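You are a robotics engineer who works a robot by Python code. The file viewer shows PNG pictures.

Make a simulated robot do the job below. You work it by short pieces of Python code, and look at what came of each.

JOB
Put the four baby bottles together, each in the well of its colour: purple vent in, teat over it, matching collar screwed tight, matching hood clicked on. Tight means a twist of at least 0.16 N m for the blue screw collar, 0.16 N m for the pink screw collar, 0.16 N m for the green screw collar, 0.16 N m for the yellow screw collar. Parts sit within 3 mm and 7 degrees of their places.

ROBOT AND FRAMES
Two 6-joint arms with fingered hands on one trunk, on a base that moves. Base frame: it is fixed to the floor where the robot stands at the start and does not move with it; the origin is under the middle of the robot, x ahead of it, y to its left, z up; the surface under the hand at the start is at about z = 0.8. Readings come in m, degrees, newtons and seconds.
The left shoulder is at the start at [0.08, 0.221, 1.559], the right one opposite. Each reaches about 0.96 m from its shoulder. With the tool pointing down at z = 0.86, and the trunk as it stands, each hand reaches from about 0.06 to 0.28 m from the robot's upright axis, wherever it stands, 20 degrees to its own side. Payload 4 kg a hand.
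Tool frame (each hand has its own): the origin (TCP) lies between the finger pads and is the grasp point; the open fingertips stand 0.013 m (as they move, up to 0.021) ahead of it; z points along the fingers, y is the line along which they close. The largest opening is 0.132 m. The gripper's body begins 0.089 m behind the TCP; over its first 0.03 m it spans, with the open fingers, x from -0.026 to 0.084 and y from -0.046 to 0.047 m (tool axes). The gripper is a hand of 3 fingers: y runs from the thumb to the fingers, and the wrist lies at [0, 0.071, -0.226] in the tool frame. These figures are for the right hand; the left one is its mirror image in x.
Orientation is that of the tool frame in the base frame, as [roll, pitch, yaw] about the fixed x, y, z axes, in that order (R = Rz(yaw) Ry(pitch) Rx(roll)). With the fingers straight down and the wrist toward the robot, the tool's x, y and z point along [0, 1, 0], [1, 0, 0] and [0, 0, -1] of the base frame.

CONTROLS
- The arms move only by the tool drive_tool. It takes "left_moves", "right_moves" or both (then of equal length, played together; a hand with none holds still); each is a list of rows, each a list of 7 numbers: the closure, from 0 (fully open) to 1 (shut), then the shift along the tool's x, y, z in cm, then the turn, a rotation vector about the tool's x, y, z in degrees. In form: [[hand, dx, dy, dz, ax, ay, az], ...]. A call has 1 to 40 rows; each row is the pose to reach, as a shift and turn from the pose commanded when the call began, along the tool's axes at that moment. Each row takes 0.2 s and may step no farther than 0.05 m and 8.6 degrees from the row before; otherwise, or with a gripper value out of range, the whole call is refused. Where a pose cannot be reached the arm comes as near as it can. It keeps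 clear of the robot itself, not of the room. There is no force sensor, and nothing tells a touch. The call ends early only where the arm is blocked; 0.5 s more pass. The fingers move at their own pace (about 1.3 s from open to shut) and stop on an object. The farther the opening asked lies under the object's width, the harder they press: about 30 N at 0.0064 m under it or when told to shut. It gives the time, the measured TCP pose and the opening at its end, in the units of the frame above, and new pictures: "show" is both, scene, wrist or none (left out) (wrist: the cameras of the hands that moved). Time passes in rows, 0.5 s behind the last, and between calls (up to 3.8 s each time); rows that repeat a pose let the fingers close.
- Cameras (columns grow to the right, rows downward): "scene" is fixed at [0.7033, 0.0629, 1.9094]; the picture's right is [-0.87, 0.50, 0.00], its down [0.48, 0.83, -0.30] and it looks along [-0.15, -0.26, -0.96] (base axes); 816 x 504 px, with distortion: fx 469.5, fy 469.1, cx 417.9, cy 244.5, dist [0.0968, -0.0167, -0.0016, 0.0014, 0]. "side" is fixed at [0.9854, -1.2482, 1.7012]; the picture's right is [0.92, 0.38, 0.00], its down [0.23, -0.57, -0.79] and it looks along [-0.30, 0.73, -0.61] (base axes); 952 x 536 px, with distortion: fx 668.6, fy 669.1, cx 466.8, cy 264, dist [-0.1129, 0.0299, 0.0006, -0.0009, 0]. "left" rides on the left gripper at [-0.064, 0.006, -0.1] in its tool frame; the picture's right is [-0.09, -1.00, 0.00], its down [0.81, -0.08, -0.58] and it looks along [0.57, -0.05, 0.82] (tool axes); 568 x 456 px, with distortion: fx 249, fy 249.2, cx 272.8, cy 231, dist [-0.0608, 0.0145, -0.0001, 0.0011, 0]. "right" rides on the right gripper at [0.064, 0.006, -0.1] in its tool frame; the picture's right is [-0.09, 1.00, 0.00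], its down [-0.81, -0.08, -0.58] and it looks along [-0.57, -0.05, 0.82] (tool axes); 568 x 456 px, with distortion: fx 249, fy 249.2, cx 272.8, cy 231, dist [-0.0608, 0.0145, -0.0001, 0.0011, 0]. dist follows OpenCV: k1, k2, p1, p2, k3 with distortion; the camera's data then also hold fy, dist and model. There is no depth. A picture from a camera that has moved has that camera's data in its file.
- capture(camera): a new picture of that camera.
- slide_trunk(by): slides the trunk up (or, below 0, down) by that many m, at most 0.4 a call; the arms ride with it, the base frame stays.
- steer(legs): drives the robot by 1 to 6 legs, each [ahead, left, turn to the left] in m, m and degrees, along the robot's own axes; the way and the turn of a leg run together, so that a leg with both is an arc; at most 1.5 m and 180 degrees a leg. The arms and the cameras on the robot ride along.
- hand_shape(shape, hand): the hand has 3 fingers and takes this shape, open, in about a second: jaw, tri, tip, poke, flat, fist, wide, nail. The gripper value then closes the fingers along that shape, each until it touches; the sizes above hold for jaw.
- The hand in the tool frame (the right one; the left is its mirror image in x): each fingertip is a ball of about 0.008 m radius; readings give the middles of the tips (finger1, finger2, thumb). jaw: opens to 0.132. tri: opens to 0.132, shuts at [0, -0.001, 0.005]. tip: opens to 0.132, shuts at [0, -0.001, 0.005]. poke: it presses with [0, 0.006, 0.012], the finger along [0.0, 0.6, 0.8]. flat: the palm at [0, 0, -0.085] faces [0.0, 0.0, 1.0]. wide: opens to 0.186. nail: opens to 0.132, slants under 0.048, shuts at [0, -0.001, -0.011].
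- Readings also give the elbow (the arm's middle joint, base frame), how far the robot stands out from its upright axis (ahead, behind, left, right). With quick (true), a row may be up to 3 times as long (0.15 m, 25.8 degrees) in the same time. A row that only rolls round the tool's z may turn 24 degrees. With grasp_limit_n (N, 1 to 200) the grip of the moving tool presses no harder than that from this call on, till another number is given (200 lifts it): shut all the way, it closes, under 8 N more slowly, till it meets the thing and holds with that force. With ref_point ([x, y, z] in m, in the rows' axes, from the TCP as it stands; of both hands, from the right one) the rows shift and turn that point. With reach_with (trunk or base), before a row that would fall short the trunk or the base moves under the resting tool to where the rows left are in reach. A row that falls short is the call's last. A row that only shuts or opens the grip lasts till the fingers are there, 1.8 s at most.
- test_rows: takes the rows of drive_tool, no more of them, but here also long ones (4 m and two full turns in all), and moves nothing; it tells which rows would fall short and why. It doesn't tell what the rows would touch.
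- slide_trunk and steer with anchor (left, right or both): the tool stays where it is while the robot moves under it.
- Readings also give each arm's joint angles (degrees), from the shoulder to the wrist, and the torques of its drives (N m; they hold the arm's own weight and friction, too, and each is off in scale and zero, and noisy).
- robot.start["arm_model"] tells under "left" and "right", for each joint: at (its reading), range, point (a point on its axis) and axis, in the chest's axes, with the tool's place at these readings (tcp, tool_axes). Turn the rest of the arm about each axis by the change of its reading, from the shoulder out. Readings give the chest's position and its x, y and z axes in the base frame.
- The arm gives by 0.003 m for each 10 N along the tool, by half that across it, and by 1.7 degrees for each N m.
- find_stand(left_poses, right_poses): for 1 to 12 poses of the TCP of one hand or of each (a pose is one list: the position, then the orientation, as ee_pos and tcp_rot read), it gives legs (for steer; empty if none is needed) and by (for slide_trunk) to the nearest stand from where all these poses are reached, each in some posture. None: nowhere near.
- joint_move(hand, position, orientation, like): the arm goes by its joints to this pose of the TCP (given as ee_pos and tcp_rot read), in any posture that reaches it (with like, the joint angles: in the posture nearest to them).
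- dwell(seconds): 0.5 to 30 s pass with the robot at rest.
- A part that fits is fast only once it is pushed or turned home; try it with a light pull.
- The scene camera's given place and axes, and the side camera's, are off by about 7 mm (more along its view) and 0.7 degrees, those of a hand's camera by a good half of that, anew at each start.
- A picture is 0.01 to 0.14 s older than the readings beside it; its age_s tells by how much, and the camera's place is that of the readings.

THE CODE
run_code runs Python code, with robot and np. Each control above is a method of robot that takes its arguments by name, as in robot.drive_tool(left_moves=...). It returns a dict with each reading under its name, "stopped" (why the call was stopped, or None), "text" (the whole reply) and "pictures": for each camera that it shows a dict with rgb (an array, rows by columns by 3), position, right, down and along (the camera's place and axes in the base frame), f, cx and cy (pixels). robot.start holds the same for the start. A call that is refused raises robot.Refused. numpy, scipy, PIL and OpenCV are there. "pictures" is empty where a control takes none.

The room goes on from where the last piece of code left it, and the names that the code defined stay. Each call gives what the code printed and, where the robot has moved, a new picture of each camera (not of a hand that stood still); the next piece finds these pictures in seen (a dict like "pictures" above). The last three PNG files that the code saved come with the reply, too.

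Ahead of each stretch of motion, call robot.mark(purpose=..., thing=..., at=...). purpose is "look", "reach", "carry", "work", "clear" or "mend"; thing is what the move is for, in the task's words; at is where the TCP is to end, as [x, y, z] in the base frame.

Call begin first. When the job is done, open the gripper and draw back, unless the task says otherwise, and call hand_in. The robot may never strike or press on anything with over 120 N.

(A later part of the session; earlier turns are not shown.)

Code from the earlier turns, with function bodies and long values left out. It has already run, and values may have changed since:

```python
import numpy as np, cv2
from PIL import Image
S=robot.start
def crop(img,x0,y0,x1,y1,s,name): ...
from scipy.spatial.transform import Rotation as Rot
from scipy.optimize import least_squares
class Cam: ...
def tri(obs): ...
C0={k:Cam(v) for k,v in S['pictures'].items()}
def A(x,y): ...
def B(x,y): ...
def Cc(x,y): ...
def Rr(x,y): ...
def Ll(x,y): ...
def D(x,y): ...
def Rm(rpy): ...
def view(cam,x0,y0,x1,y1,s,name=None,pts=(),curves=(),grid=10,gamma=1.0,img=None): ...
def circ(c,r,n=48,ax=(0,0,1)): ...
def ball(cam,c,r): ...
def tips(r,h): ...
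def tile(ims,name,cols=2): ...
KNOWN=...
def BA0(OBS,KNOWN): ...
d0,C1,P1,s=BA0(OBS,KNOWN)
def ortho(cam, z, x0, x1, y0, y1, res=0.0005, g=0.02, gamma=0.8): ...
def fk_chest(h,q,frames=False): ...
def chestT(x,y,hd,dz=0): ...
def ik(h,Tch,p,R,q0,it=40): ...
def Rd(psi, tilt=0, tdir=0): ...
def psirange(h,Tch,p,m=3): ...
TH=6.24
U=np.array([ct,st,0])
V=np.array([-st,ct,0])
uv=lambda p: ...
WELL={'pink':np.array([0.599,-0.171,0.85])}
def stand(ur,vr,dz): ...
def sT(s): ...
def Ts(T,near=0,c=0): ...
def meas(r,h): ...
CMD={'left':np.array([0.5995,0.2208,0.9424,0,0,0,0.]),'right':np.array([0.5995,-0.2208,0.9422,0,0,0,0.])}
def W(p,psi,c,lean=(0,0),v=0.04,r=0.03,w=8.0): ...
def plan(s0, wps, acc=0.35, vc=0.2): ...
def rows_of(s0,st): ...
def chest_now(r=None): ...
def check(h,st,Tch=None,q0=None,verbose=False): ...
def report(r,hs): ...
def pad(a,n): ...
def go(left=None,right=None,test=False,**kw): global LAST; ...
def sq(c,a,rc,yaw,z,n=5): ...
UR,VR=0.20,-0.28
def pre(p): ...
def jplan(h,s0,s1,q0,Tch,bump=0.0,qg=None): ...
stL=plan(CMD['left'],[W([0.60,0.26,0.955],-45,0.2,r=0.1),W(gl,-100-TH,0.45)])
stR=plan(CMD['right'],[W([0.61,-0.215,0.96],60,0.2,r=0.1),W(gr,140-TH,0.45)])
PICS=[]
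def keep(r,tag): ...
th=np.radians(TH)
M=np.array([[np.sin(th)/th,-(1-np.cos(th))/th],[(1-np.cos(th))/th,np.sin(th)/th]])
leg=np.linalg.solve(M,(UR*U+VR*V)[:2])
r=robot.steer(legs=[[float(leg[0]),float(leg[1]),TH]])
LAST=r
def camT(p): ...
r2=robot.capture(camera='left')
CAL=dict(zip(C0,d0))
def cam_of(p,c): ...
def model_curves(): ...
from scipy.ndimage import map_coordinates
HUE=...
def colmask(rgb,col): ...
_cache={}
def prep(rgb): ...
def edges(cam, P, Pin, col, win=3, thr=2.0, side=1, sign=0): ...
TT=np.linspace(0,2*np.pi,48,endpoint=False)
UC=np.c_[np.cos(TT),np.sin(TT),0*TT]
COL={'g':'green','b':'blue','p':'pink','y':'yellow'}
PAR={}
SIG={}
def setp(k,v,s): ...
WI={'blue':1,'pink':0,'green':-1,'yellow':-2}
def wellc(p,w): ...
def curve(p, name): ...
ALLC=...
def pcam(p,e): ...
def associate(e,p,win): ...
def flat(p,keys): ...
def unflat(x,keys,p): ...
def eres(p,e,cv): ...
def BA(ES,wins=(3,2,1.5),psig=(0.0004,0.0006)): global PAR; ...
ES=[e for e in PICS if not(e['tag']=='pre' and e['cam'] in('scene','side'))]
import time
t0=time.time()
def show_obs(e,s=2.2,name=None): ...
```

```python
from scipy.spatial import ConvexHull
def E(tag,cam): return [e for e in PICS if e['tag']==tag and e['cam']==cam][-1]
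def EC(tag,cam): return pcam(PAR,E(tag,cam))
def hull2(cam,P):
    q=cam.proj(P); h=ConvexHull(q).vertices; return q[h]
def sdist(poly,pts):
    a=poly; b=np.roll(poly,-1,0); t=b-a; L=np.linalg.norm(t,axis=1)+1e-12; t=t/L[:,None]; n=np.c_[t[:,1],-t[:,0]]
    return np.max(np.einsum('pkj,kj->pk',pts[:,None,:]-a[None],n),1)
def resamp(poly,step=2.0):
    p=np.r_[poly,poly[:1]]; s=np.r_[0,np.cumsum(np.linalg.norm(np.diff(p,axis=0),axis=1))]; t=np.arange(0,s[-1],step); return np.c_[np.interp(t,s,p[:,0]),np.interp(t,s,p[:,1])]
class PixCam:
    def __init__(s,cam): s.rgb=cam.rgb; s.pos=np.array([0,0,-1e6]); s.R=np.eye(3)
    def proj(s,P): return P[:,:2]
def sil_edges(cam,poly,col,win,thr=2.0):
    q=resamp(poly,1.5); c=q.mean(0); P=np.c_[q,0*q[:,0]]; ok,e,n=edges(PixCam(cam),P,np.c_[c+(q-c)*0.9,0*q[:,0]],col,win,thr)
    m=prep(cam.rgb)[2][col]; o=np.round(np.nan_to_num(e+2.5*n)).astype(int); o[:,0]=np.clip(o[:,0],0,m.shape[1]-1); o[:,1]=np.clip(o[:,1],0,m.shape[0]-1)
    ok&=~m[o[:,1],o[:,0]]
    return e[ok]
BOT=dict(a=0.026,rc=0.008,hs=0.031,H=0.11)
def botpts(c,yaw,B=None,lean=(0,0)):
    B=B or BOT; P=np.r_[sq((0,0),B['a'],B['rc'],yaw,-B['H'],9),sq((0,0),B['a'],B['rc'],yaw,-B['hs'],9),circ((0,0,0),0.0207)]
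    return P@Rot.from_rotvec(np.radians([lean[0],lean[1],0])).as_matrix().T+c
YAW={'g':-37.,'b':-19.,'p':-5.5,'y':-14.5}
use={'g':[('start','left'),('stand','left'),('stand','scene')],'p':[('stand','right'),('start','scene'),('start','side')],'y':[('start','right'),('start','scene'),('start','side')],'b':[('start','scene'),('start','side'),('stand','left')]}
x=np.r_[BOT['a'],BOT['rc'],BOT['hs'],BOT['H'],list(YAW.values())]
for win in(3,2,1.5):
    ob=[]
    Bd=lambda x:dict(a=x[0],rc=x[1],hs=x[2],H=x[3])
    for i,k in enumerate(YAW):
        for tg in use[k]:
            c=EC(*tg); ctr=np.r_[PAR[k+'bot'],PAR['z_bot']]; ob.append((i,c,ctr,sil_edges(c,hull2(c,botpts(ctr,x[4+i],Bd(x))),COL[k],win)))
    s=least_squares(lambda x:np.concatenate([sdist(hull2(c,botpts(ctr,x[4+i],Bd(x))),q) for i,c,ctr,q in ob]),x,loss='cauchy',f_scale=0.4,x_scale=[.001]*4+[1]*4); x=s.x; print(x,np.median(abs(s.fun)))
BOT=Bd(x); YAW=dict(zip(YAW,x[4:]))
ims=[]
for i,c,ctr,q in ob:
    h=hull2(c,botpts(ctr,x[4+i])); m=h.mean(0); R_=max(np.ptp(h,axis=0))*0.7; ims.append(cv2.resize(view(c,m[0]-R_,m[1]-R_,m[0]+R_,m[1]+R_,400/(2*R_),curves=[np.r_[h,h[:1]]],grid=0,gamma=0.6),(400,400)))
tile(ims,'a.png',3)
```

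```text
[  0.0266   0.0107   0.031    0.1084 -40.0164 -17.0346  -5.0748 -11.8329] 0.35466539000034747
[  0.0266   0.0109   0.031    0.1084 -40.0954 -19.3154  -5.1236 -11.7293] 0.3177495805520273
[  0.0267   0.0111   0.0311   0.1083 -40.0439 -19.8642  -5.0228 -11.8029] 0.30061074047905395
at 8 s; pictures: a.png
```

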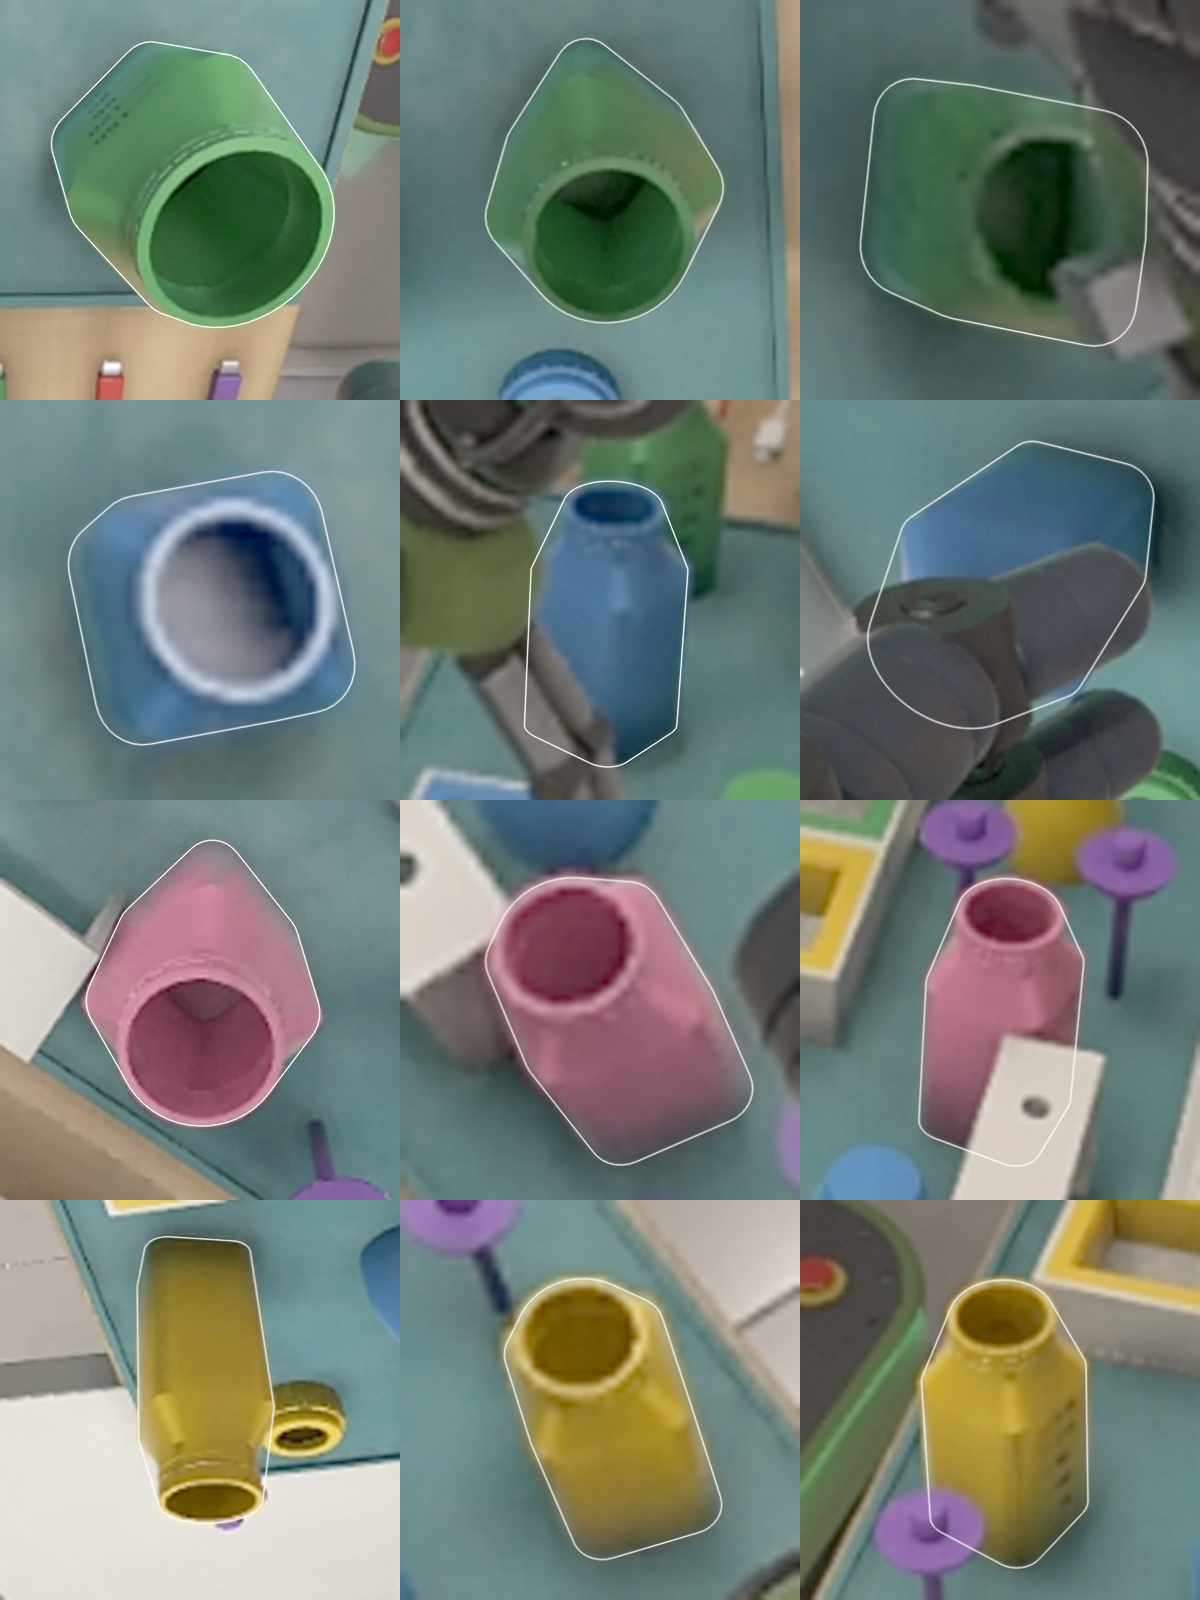

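```python
def mount(h):
    sg=1 if h=='right' else -1; T=np.eye(4); T[:3,:3]=Rot.from_euler('xyz',[-35.1,0,95.35*sg],degrees=True).as_matrix(); T[:3,3]=[0.064*sg,0.0057,-0.1]; return T
def tcpT(p,h): return camT(p)@np.linalg.inv(mount(h))
def snap(tag,cams):
    out={}
    for c in cams:
        p=robot.capture(camera=c)['pictures'][c]; e=dict(tag=tag,cam=c,p=p,r=LAST,i=len(PICS),C=Cam(p)); PICS.append(e); out[c]=e
    return out
def now(h):
    return Ts(tcpT(robot.capture(camera=h)['pictures'][h],h),CMD[h][3],CMD[h][6])
def sync(h):
    s=now(h); print('sync',h,np.round((s-CMD[h])[:3]*1e3,1),np.round((s-CMD[h])[3:6],2)); CMD[h]=s; return s
def ydir(psi): return np.array([np.cos(np.radians(psi)),np.sin(np.radians(psi)),0])
def xdir(psi): return np.array([-np.sin(np.radians(psi)),np.cos(np.radians(psi)),0])
def hold(h,c,n=1,s=None):
    s=(CMD[h] if s is None else s).copy(); s[6]=c; return np.repeat(s[None],n,0)
CMD['left'][3]=-100;CMD['right'][3]=140
sync('left');sync('right');print(CMD)
g=np.r_[PAR['gbot'],0.9165]-0.001*ydir(-100.3)
st=plan(CMD['left'],[W(g+[0,0,0.04],-100.3,0.48),W(g,-100.3,0.52,v=0.02)])
check('left',st)
robot.mark(purpose='reach',thing='green bottle',at=g.tolist())
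r=go(left=np.r_[st,hold('left',1,1,st[-1])],grasp_limit_n=15)
print(r['left_fingertips'],now('left')-CMD['left'])
o=snap('g_grasp',['left'])
```

```text
sync left [ 176.7 -222.1    2.4] [-0.29 -0.07  0.02]
sync right [ 240.4 -207.2    3.8] [-0.1   0.    0.05]
{'left': array([   0.5526,    0.1911,    1.0024, -100.2901,   -0.0743,    0.0199,    0.45  ]), 'right': array([  0.7357,  -0.3995,   1.0038, 139.9025,   0.0016,   0.0522,   0.45  ])}
left rows 5 ikerr 0.0000 min margin 34.2 at 0 min j4 99 max dq 4 end [  25.  -10.    0.   99.  -33.  -65. -123.]
left t 11.5 meas [0.5606 0.1978 0.9159] psi -100.3 err mm [ 1.6 -0.  -0.6] deg [ 0.   -0.18  0.13] gap 0.0347 q [25.0, -10.6, 0.0, 100.0, -32.3, -64.5, -123.6] tq [0.73, 6.12, 1.56, 7.2, -0.47, 0.14, -0.17]
[[-0.0119, 0.0246, 0.0046], [0.0123, 0.025, 0.0043], [0.0006, -0.0249, 0.0028]] [-0.0004 -0.0011  0.     -0.0229 -0.1096  0.0652  0.    ]
at 12 s; pictures: scene, left, side
```

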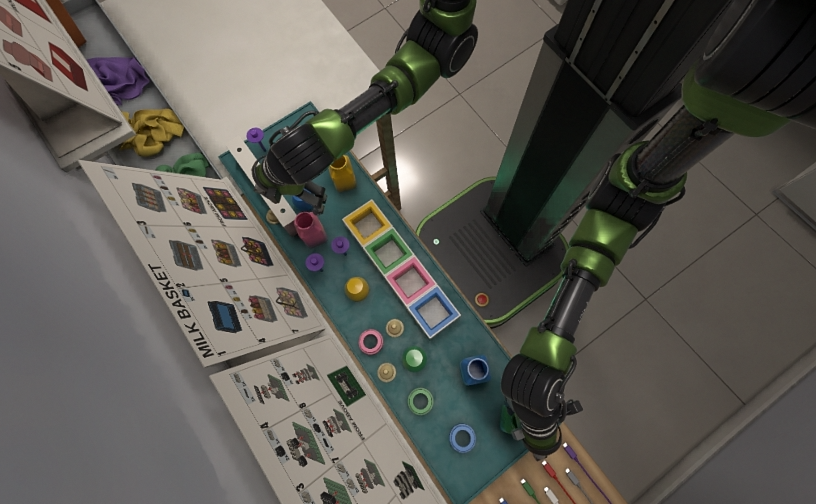

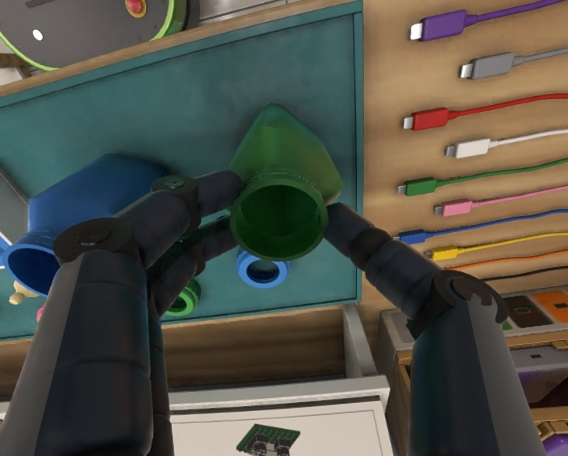

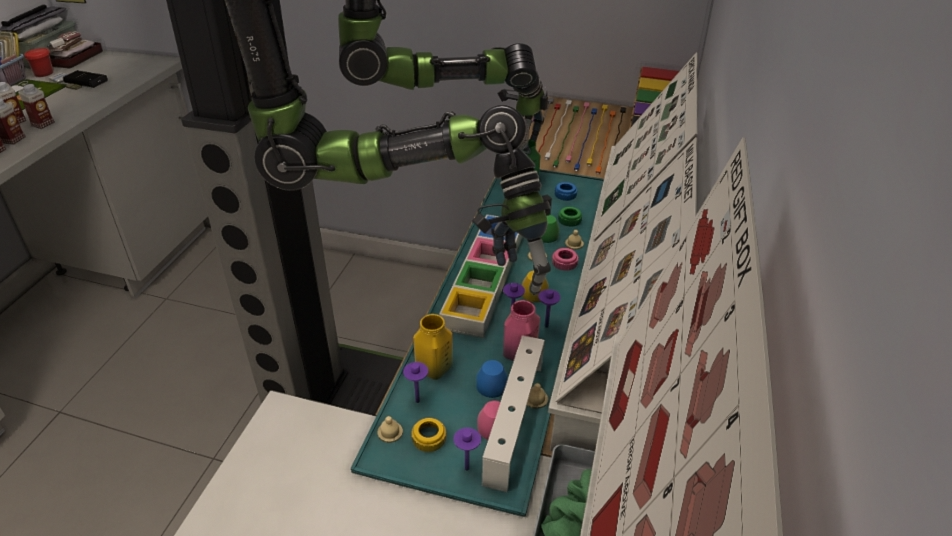

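```python
def fit_bottle(cams,col,c0,yaw0,lean0=(0,0),zsig=0.003,lsig=3.0,name='a.png'):
    x0=np.r_[c0,yaw0,lean0]; x=x0.copy()
    def rim(x,r): return (r*UC)@Rot.from_rotvec(np.radians([x[4],x[5],0])).as_matrix().T+x[:3]
    for win in(6,3,2,1.5):
        ob=[]
        for c in cams:
            q=sil_edges(c,hull2(c,botpts(x[:3],x[3],lean=x[4:6])),col,win)
            ok,e,n=edges(c,rim(x,0.0181),rim(x,0.016),col,win,1.5,side=-1,sign=-1); ob.append((c,q,ok,e,n))
        def f(x):
            r=[]
            for c,q,ok,e,n in ob: r+=[sdist(hull2(c,botpts(x[:3],x[3],lean=x[4:6])),q)*0.6,np.sum((c.proj(rim(x,0.0181))-e)*n,1)[ok]]
            return np.r_[np.concatenate(r),(x[2]-x0[2])/zsig*0.4,(x[4:6]-x0[4:6])/lsig*0.4]
        s=least_squares(f,x,loss='cauchy',f_scale=0.4,x_scale=[.001]*3+[1]*3); x=s.x
    ims=[]
    for c,q,ok,e,n in ob:
        h=hull2(c,botpts(x[:3],x[3],lean=x[4:6])); m=h.mean(0); R_=max(np.ptp(h,axis=0))*0.85
        ims.append(view(c,m[0]-R_,m[1]-R_,m[0]+R_,m[1]+R_,600/(2*R_),curves=[np.r_[h,h[:1]],rim(x,0.0181)]+[sq(wellc(PAR,col),0.0306,0.001,6.3,0.8485)],grid=0,gamma=0.6))
    tile(ims,name,min(3,len(ims))); print('bottle',x,'med',np.median(abs(s.fun)).round(2),len(s.fun)); return x
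xg=fit_bottle([EC('g_grasp','left')],'green',np.r_[PAR['gbot'],0.9189],-40,name='b.png')
g=np.r_[PAR['pbot'],0.9165]-0.001*ydir(140)
st=plan(CMD['right'],[W(g+[0,0,0.04],140,0.48),W(g,140,0.54,v=0.02)])
check('right',st)
robot.mark(purpose='reach',thing='pink bottle',at=g.tolist())
r=go(right=np.r_[st,hold('right',1,1,st[-1])],grasp_limit_n=15)
print(r['right_fingertips'],now('right')-CMD['right'])
o=snap('p_grasp',['right','side'])
xp=fit_bottle([EC('p_grasp','right')],'pink',np.r_[PAR['pbot'],0.9189],-5)
```

```text
bottle [  0.5576   0.196    0.9209 -40.8067   0.7978  -0.5417] med 0.12 147
right rows 5 ikerr 0.0000 min margin 35.0 at 0 min j4 88 max dq 5 end [ -12.    1.    0.   88.  -36.  -70. -115.]
right t 14.6 meas [ 0.7443 -0.3953  0.9154] psi 139.9 err mm [-0.1 -1.  -1.1] deg [-0.1  -0.08  0.06] gap 0.0353 q [-12.5, 0.4, 0.0, 88.7, -35.8, -69.8, -114.5] tq [0.24, 12.85, 1.77, 5.84, -0.6, 0.07, -0.07]
[[0.013, 0.025, 0.0049], [-0.012, 0.0262, 0.0052], [-0.0005, -0.0249, 0.0037]] [-0.0004 -0.0015 -0.0009 -0.1253 -0.0701  0.1371  0.    ]
bottle [ 0.7416 -0.3947  0.9208 -4.4657 -1.0033 -1.2028] med 0.12 185
at 15 s; pictures: scene, right, side, b.png, a.png
```

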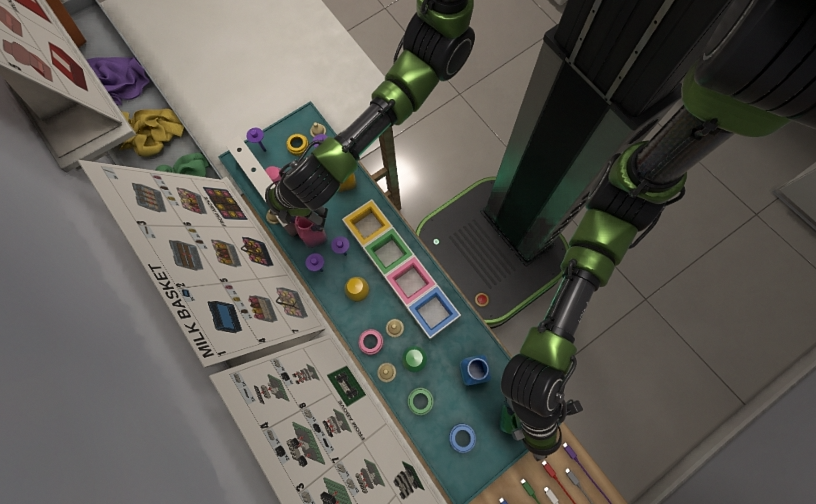

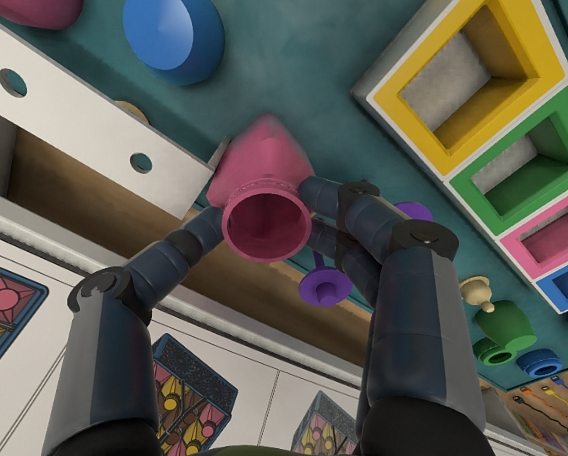

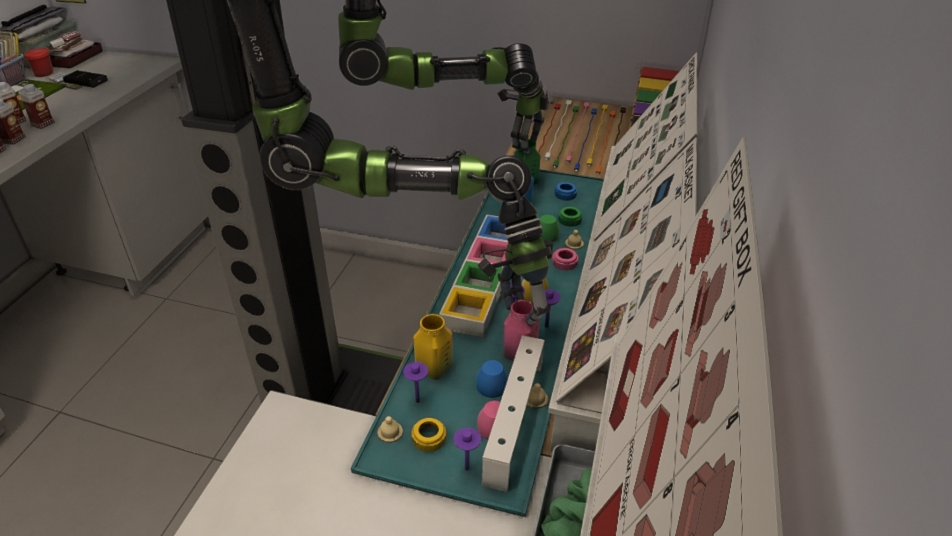

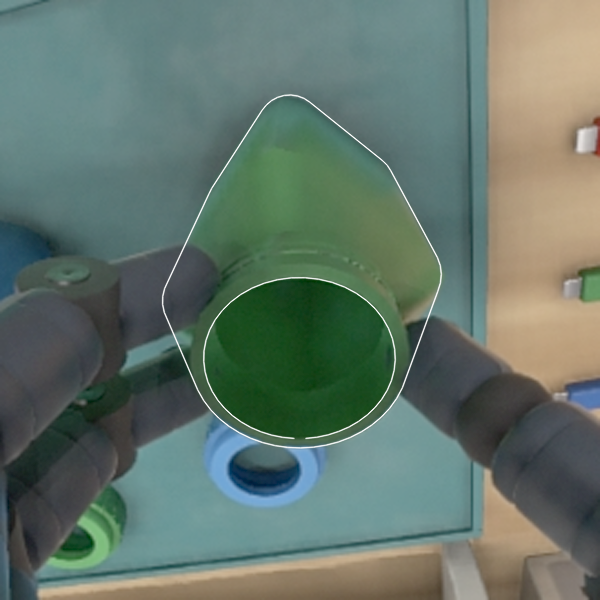

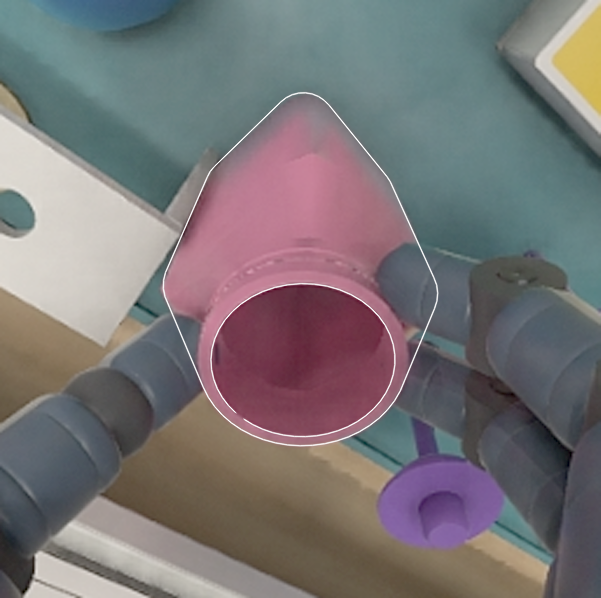

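```python
import inspect
def arm_caps(h,q,Tch):
    T,fr=fk_chest(h,q,True); Wd=lambda p:Tch[:3,:3]@p+Tch[:3,3]; T=Tch@T; tl=lambda p:T[:3,:3]@np.array(p)+T[:3,3]; sg=1 if h=='right' else -1
    sh,el,wr=Wd(fr[1][0]),Wd(fr[3][0]),Wd(fr[5][0])
    return [(sh,el,0.06),(el,wr,0.055),(wr,wr,0.065),(wr,tl([0,0,-0.12]),0.048),(tl([0.075*sg,0,-0.11]),tl([0,0,-0.13]),0.02),(tl([0,0.05,-0.045]),tl([0,-0.05,-0.045]),0.03),(tl([0,0.03,0]),tl([0,-0.03,0]),0.02)]
def arm_gap(QL,QR,Tch=None):
    Tch=chest_now() if Tch is None else Tch; n=max(len(QL),len(QR)); QL=pad(np.array(QL),n);QR=pad(np.array(QR),n); out=[]
    t=np.linspace(0,1,12)[:,None]
    for a,b in zip(QL,QR):
        m=9
        for p0,p1,r0 in arm_caps('left',a,Tch):
            for q0,q1,r1 in arm_caps('right',b,Tch):
                m=min(m,np.linalg.norm((p0+(p1-p0)*t)[:,None]-(q0+(q1-q0)*t)[None],axis=2).min()-r0-r1)
        out.append(m)
    return np.array(out)
def chk(left=None,right=None):
    Q={h:(check(h,s) if s is not None else np.array([LAST[h+'_joint angles']])) for h,s in(('left',left),('right',right))}
    g=arm_gap(Q['left'],Q['right']); print('arm gap %.3f at %d'%(g.min(),g.argmin())); return Q
def fit_bottle(cams,col,c0,yaw0,lean0=(0,0),zsig=0.0003,lsig=3.0,name='a.png'):
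    x0=np.r_[c0,yaw0,lean0]; x=x0.copy(); RI=0.0184
    def rim(x,r): return (r*UC)@Rot.from_rotvec(np.radians([x[4],x[5],0])).as_matrix().T+x[:3]
    for win in(6,3,2,1.5):
        ob=[]
        for c in cams:
            q=sil_edges(c,hull2(c,botpts(x[:3],x[3],lean=x[4:6])),col,win)
            ok,e,n=edges(c,rim(x,RI),rim(x,0.016),col,win,1.5,side=-1,sign=-1); ob.append((c,q,ok,e,n))
        def f(x):
            r=[]
            for c,q,ok,e,n in ob: r+=[sdist(hull2(c,botpts(x[:3],x[3],lean=x[4:6])),q)*0.6,np.sum((c.proj(rim(x,RI))-e)*n,1)[ok]]
            r=np.concatenate(r); r=np.sign(r)*np.sqrt(np.log1p((r/0.4)**2))*0.4
            return np.r_[r,(x[2]-x0[2])/zsig*0.4,(x[4:6]-x0[4:6])/lsig*0.4]
        s=least_squares(f,x,x_scale=[.001]*3+[1]*3); x=s.x
    ims=[]
    for c,q,ok,e,n in ob:
        h=hull2(c,botpts(x[:3],x[3],lean=x[4:6])); m=h.mean(0); R_=max(np.ptp(h,axis=0))*0.85
        ims.append(view(c,m[0]-R_,m[1]-R_,m[0]+R_,m[1]+R_,600/(2*R_),curves=[np.r_[h,h[:1]],rim(x,RI)]+[sq(wellc(PAR,col),0.0306,0.001,6.3,0.8485)],grid=0,gamma=0.6))
    tile(ims,name,min(3,len(ims))); print('bottle',x,'med',np.median(abs(s.fun)).round(2),len(s.fun)); return x
xp=fit_bottle([EC('p_grasp','right')],'pink',np.r_[PAR['pbot'],0.9189],-5,lsig=0.3)
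sync('right'); s0=CMD['right'].copy()
def carry_xy(h,obj_xy,tgt_xy,psi):
    s=CMD[h]; d=np.r_[obj_xy[:2]-s[:2],0]; return tgt_xy[:2]-(Rot.from_euler('z',psi-s[3],degrees=True).as_matrix()@d)[:2]
psi=s0[3]+6.3-xp[3]; t=carry_xy('right',xp,wellc(PAR,'pink'),psi)
st=plan(s0,[W(s0[:3]+[-0.001,0.002,0.03],s0[3],1,v=0.025,r=0.01),W(s0[:3]+[-0.006,0.01,0.112],s0[3],1,r=0.03),W(np.r_[t,1.025],psi,1,r=0.04),W(np.r_[t,0.968],psi,1,v=0.025)])
chk(right=st)
robot.mark(purpose='carry',thing='pink bottle',at=[t[0],t[1],0.918])
r=go(right=st)
o=snap('p_over',['right','side','scene']); s1=now('right'); print(s1-CMD['right'])
x=fit_bottle([EC('p_over','right'),EC('p_over','side')],'pink',np.r_[wellc(PAR,'pink')[:2],0.9189+s1[2]-s0[2]],6.3); print(wellc(PAR,'pink'))
```

```text
bottle [ 0.7422 -0.3942  0.9198 -5.9266 -1.0647 -0.7679] med 0.18 184
sync right [-0.4 -1.5 -0.9] [-0.13 -0.07  0.14]
right rows 13 ikerr 0.0000 min margin 16.5 at 9 min j4 90 max dq 6 end [-51.   2.   0.  95. -40. -93. -99.]
arm gap 0.110 at 12
right t 17.9 meas [ 0.6007 -0.1713  0.9678] psi 152.2 err mm [-1.4  0.4 -0.2] deg [ 0.1  -0.14 -0.04] gap 0.0353 q [-51.7, 1.7, 0.0, 95.9, -40.2, -92.9, -98.2] tq [0.27, 12.69, 1.62, 5.37, -0.64, 0.05, -0.02]
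[-0.0007 -0.0002 -0.0009  0.0813 -0.1153 -0.1582  0.    ]
bottle [ 0.5996 -0.1705  0.9712  7.3419 -1.0103 -1.1315] med 0.14 292
[ 0.6    -0.1704  0.8485]
at 18 s; pictures: scene, right, side, a.png
```

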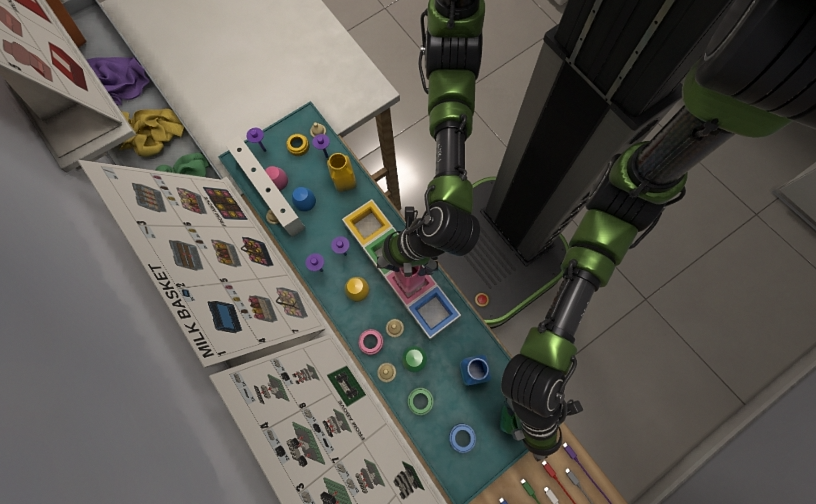

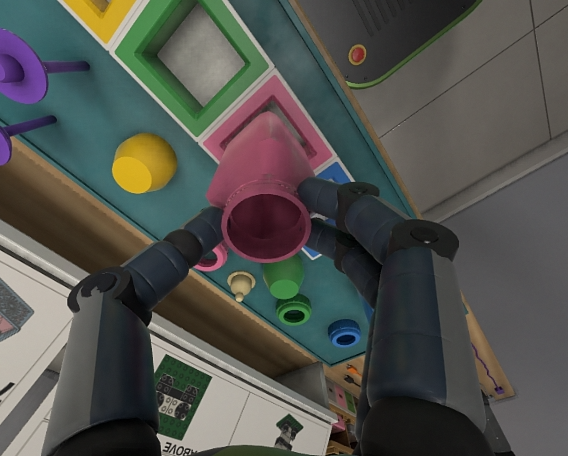

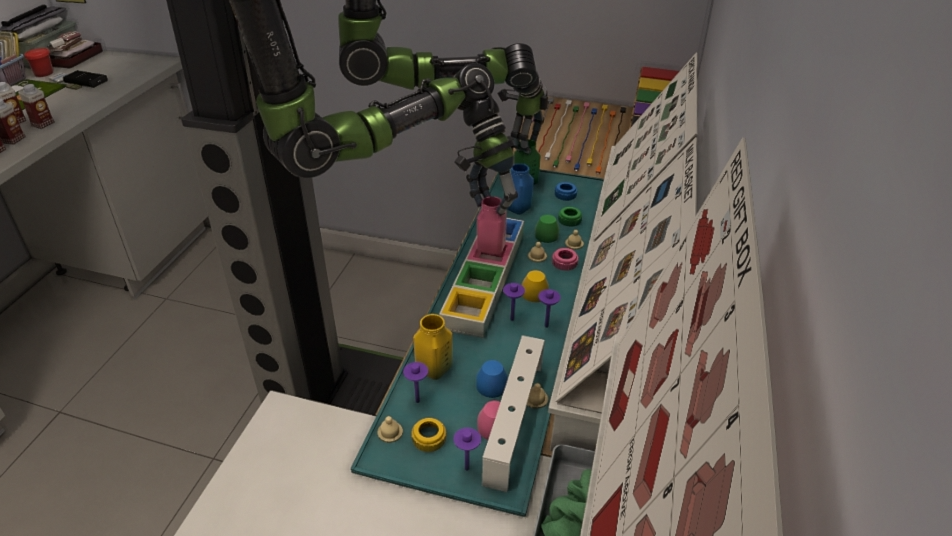

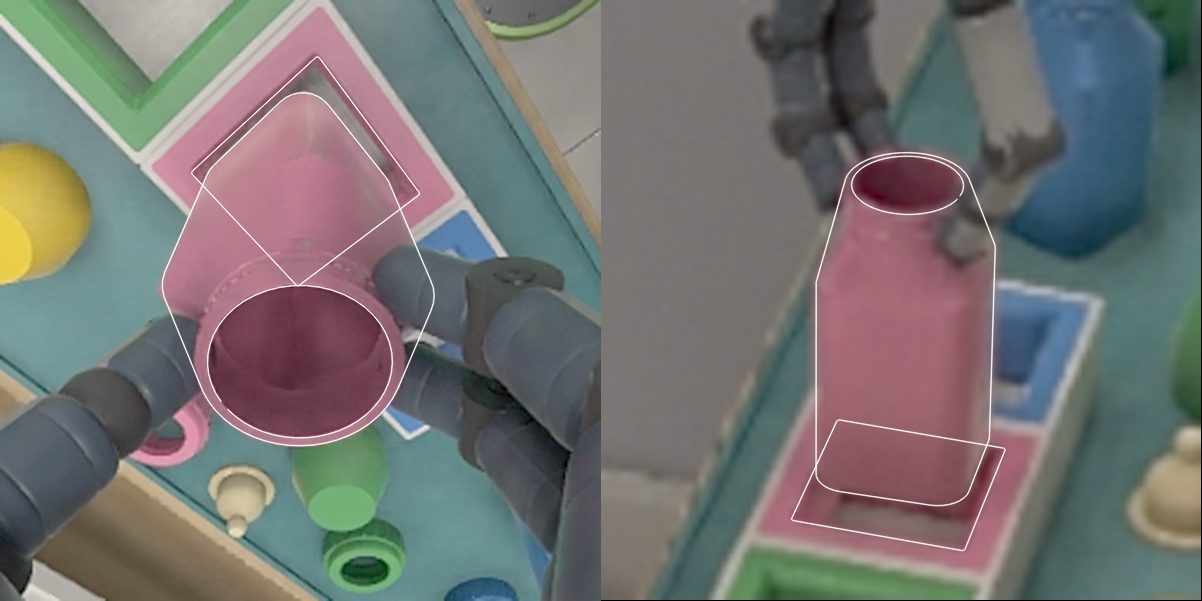

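```python
for e in PICS:
    if e['tag']=='g_grasp': e['skip']=('gbot',)
    if e['tag'] in('p_grasp','p_over'): e['skip']=('gbot','pbot')
ES=[e for e in PICS if e['cam'] in('left','right') or e['tag'] in('start','stand')]
s=BA(ES,wins=(2,1.5)); print(PAR['wells'],PAR['z_well'],PAR['z_bot'],PAR['r_bot'])
x=fit_bottle([EC('p_over','right'),EC('p_over','side')],'pink',np.r_[wellc(PAR,'pink')[:2],0.9189+s1[2]-s0[2]],6.3); print(wellc(PAR,'pink'))
ims=[]
for tg,w in((('start','right'),'pink'),(('stand','right'),'yellow'),(('p_over','right'),'green'),(('start','right'),'green')):
    c=EC(*tg); wc=wellc(PAR,w); m=c.proj(wc)[0]
    ims.append(view(c,m[0]-60,m[1]-60,m[0]+60,m[1]+60,5,curves=[sq(wc,0.0277,0.0003,6.3,0.812),sq(wc,0.0277,0.0003,6.3,0.845)],grid=0,gamma=0.7))
tile(ims,'b.png')
```

```text
start scene 927 med 0.17 [0. 0. 0. 0. 0. 0.]
start right 520 med 0.16 [ 0.27  0.11 -0.27  0.04 -0.04  0.02]
start left 169 med 0.35 [-0.09 -0.04  0.14 -0.01  0.01 -0.01]
start side 1470 med 0.19 [0. 0. 0. 0. 0. 0.]
pre right 837 med 0.13 [-0.07  0.   -0.15 -0.01 -0.01 -0.01]
pre left 135 med 0.15 [ 0.1   0.18 -0.03  0.01 -0.    0.01]
stand left 335 med 0.15 [-0.63 -0.11 -0.43  0.01  0.02  0.01]
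stand right 789 med 0.17 [-0.29 -0.73  0.15 -0.04  0.05 -0.01]
stand scene 701 med 0.18 [0. 0. 0. 0. 0. 0.]
stand side 1259 med 0.19 [0. 0. 0. 0. 0. 0.]
g_grasp left 154 med 0.13 [ 0.25 -0.23  0.28 -0.01 -0.01 -0.  ]
p_grasp right 586 med 0.15 [ 0.15  0.24  0.47 -0.01  0.01 -0.  ]
p_over right 452 med 0.13 [ 0.32  0.49 -0.19  0.03 -0.01 -0.  ]
scene [-0.39 -2.41  5.68 -0.44  0.41 -0.39]
right [ 5.55 -1.28 -0.53 -0.03 -0.15 -0.24]
left [-3.37 -1.17  9.75  0.33  0.05  0.04]
side [-0.06 -3.02  5.13  0.27 -0.25  0.09]
[ 0.6    -0.1706  6.2876  0.088   0.0409  0.0307] [0.8483] [0.9188] [0.0217 0.0182]
bottle [ 0.5996 -0.1697  0.9715  7.3442 -1.0437 -1.1137] med 0.16 296
[ 0.6    -0.1706  0.8483]
at 18 s; pictures: a.png, b.png
```

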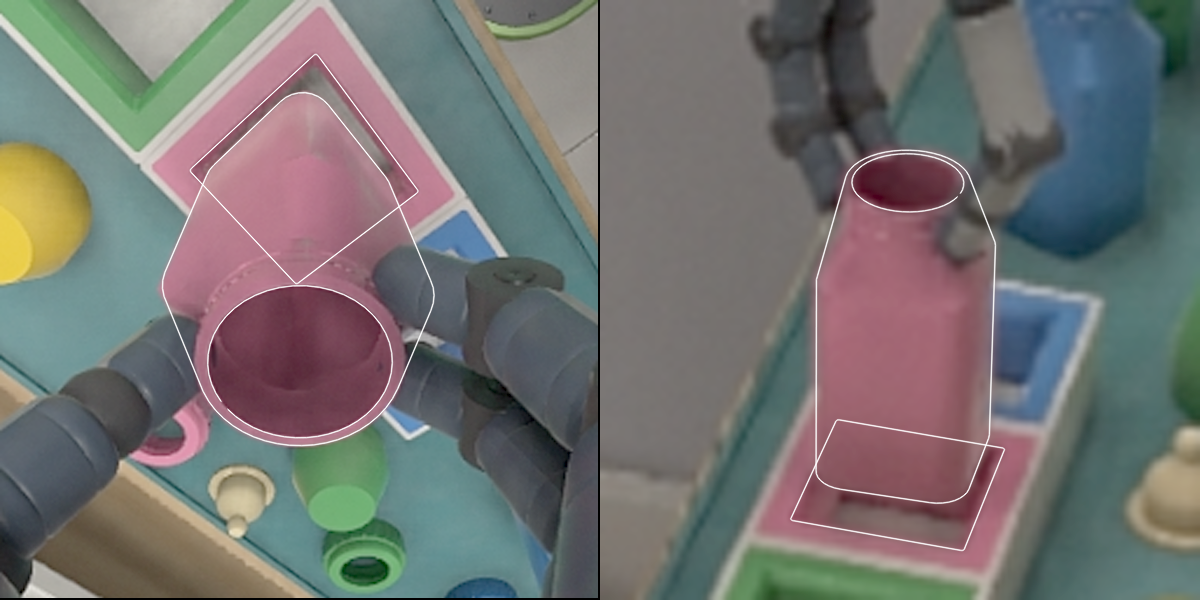

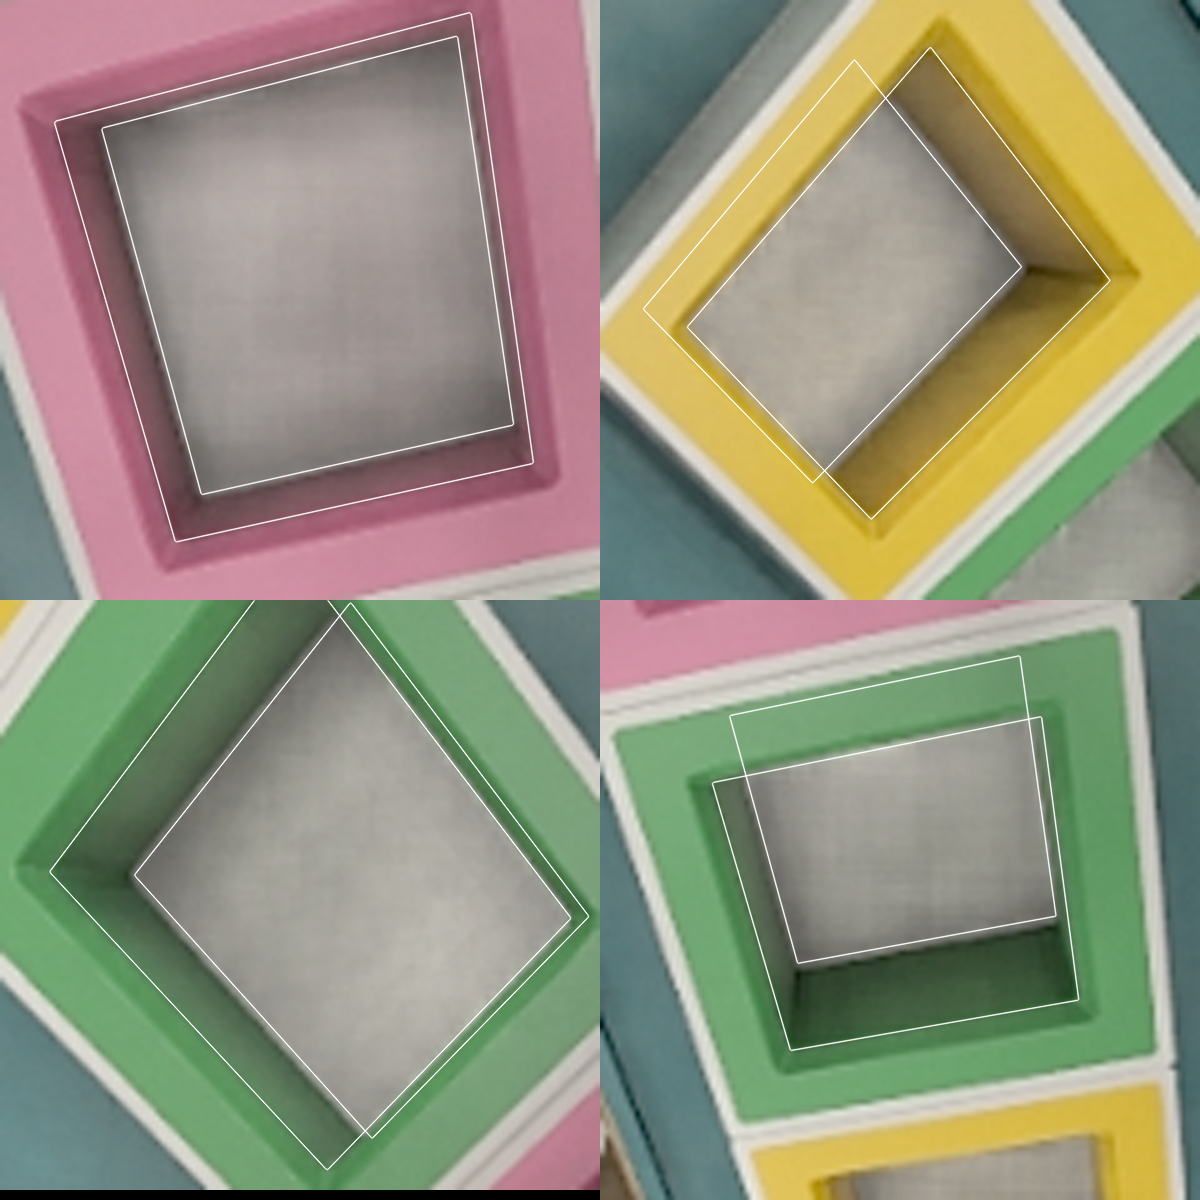

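```python
def objT(p,yaw=0,lean=(0,0)):
    T=np.eye(4); T[:3,:3]=Rot.from_rotvec(np.radians([lean[0],lean[1],0])).as_matrix()@Rot.from_euler('z',yaw,degrees=True).as_matrix(); T[:3,3]=p; return T
def to_obj(h,Tnow,Tgoal,dpsi=0): return Ts(Tgoal@np.linalg.inv(Tnow)@sT(CMD[h]),CMD[h][3]+dpsi,CMD[h][6])
def WS(s,dz=0,c=None,**k): return W(s[:3]+[0,0,dz],s[3],s[6] if c is None else c,s[4:6],**k)
sync('right')
ZM=0.9235
sg=to_obj('right',objT(x[:3],x[3]-0.3,x[4:6]*0.85),objT(np.r_[wellc(PAR,'pink')[:2],ZM+0.0007],6.3)); print(sg)
st=plan(CMD['right'],[WS(sg,0.042,v=0.006,r=0.003),WS(sg,0.028,v=0.007,r=0),WS(sg,0,v=0.014)])
chk(right=st)
r=go(right=st)
o=snap('p_in',['right','side','scene']); s1=now('right'); print(s1-CMD['right'])
x=fit_bottle([EC('p_in','right')],'pink',np.r_[wellc(PAR,'pink')[:2],ZM],6.3,zsig=0.002); print(wellc(PAR,'pink'))
```

```text
sync right [-0.7 -0.2 -0.9] [ 0.08 -0.12 -0.16]
[  0.6017  -0.1728   0.9197 151.4381   0.782    0.7784   1.    ]
right rows 6 ikerr 0.0000 min margin 23.3 at 0 min j4 87 max dq 2 end [-50.   2.   0.  87. -39. -86. -94.]
arm gap 0.113 at 4
right t 19.7 meas [ 0.6008 -0.1693  0.9199] psi 151.4 err mm [-0.9  3.5  0.2] deg [-0.03  0.14  0.08] gap 0.0353 q [-50.8, 2.0, 0.0, 88.0, -38.7, -86.7, -93.1] tq [0.72, 12.88, 1.67, 4.95, -0.6, -0.04, -0.09]
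[-0.0008  0.002   0.0009 -0.0204  0.2974  0.0739  0.    ]
bottle [ 0.5993 -0.169   0.9248  6.3018 -0.0125 -0.8596] med 0.14 141
[ 0.6    -0.1706  0.8483]
at 20 s; pictures: scene, right, side, a.png
```

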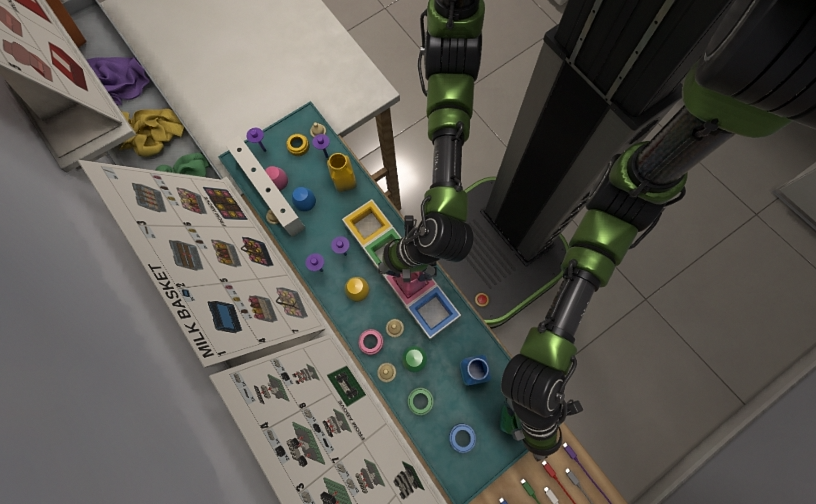

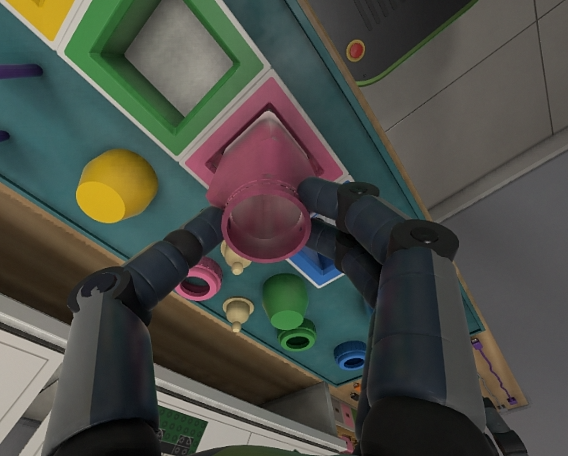

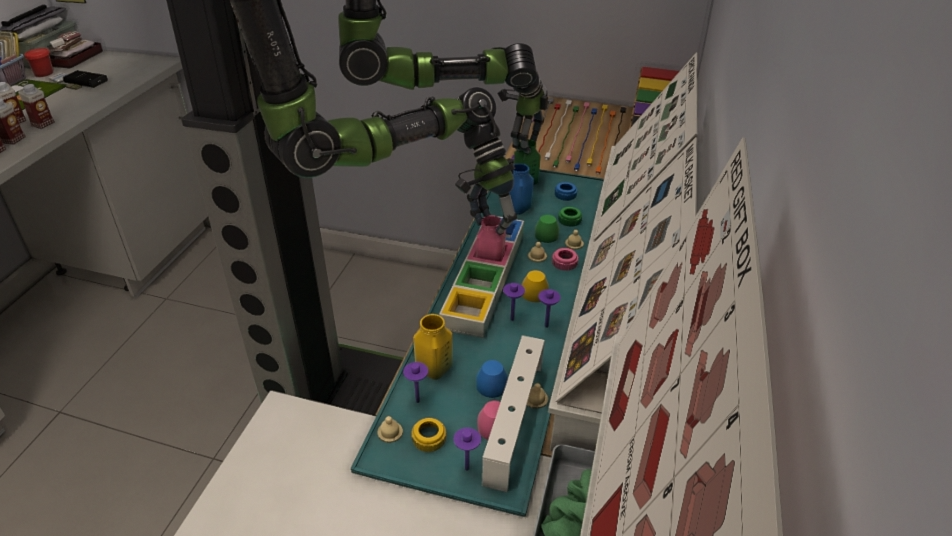

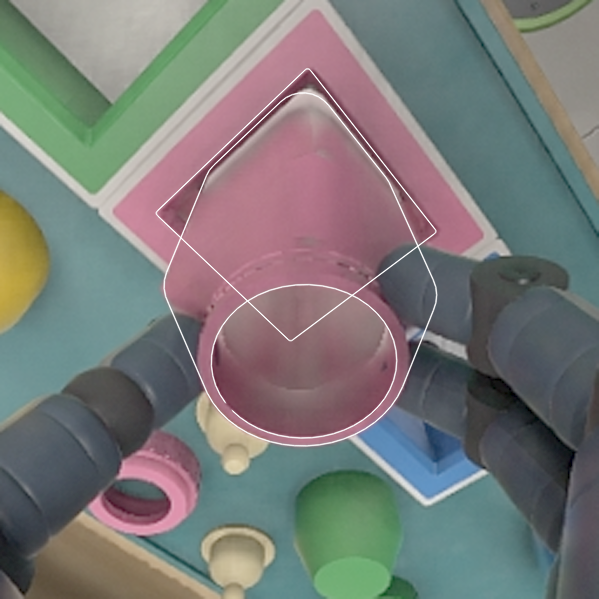

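```python
def release(h,thing,c,dz,v=0.03,d=(0,0),**kw):
    s=hold(h,c)[0]; top=s.copy(); top[:3]+=[d[0],d[1],dz]
    st=np.r_[[s],plan(s,[WS(top,v=v)])]
    robot.mark(purpose='clear',thing=thing,at=top[:3].tolist()); return go(**{h:st},**kw)
sync('right')
release('right','pink bottle',0.5,0.035)
sync('right')
psi=120; g=np.r_[PAR['ybot'],0.9165]-0.0008*ydir(psi)
st=plan(CMD['right'],[W(np.r_[CMD['right'][:2]-[0,0.05],0.965],148,0.5),W(g+[0,0,0.045],psi,0.5,r=0.025),W(g,psi,0.54,v=0.02)])
chk(right=st)
robot.mark(purpose='reach',thing='yellow bottle',at=g.tolist())
r=go(right=np.r_[st,hold('right',1,1,st[-1])])
print(r['right_fingertips'],now('right')-CMD['right'])
o=snap('y_grasp',['right','side','scene'])
xy=fit_bottle([EC('y_grasp','right'),EC('y_grasp','side')],'yellow',np.r_[PAR['ybot'],0.9189],-11.8,zsig=0.001)
xp=fit_bottle([EC('y_grasp','scene'),EC('y_grasp','side')],'pink',np.r_[wellc(PAR,'pink')[:2],ZM],6.3,zsig=0.003,name='b.png')
```

```text
sync right [-0.8  2.   0.9] [-0.02  0.3   0.07]
right t 22.1 meas [ 0.6022 -0.1722  0.9543] psi 151.4 err mm [ 1.3 -1.5 -1.3] deg [-0.01 -0.07 -0.04] gap 0.0648 q [-50.8, 1.6, 0.0, 94.1, -38.6, -91.1, -96.7] tq [-0.01, 13.52, 1.69, 5.8, -0.67, -0.12, -0.09]
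sync right [ 0.6 -1.  -1.2] [-0.04  0.06 -0.19]
right rows 12 ikerr 0.0000 min margin 22.7 at 2 min j4 95 max dq 8 end [  -4.  -18.    0.  106.  -38.  -75. -105.]
arm gap 0.122 at 0
right t 26.5 meas [ 0.6127 -0.4881  0.9189] psi 120.3 err mm [0.8 0.4 2.4] deg [ 0.3  -0.32  0.16] gap 0.036 q [-4.3, -19.1, 0.0, 107.4, -38.9, -76.1, -104.6] tq [0.11, 3.97, 1.75, 5.87, -0.61, -0.02, -0.04]
[[0.0124, 0.0249, 0.0058], [-0.0115, 0.0238, 0.0059], [0.0, -0.0275, 0.0026]] [ 0.002   0.0008  0.0024  0.2827 -0.4149  0.0074  0.    ]
bottle [  0.6124  -0.4877   0.919  -13.0017  -0.7402  -0.254 ] med 0.16 238
bottle [ 0.5999 -0.17    0.924   5.142  -5.5079 -3.0925] med 0.25 141
at 26 s; pictures: scene, right, side, a.png, b.png
```

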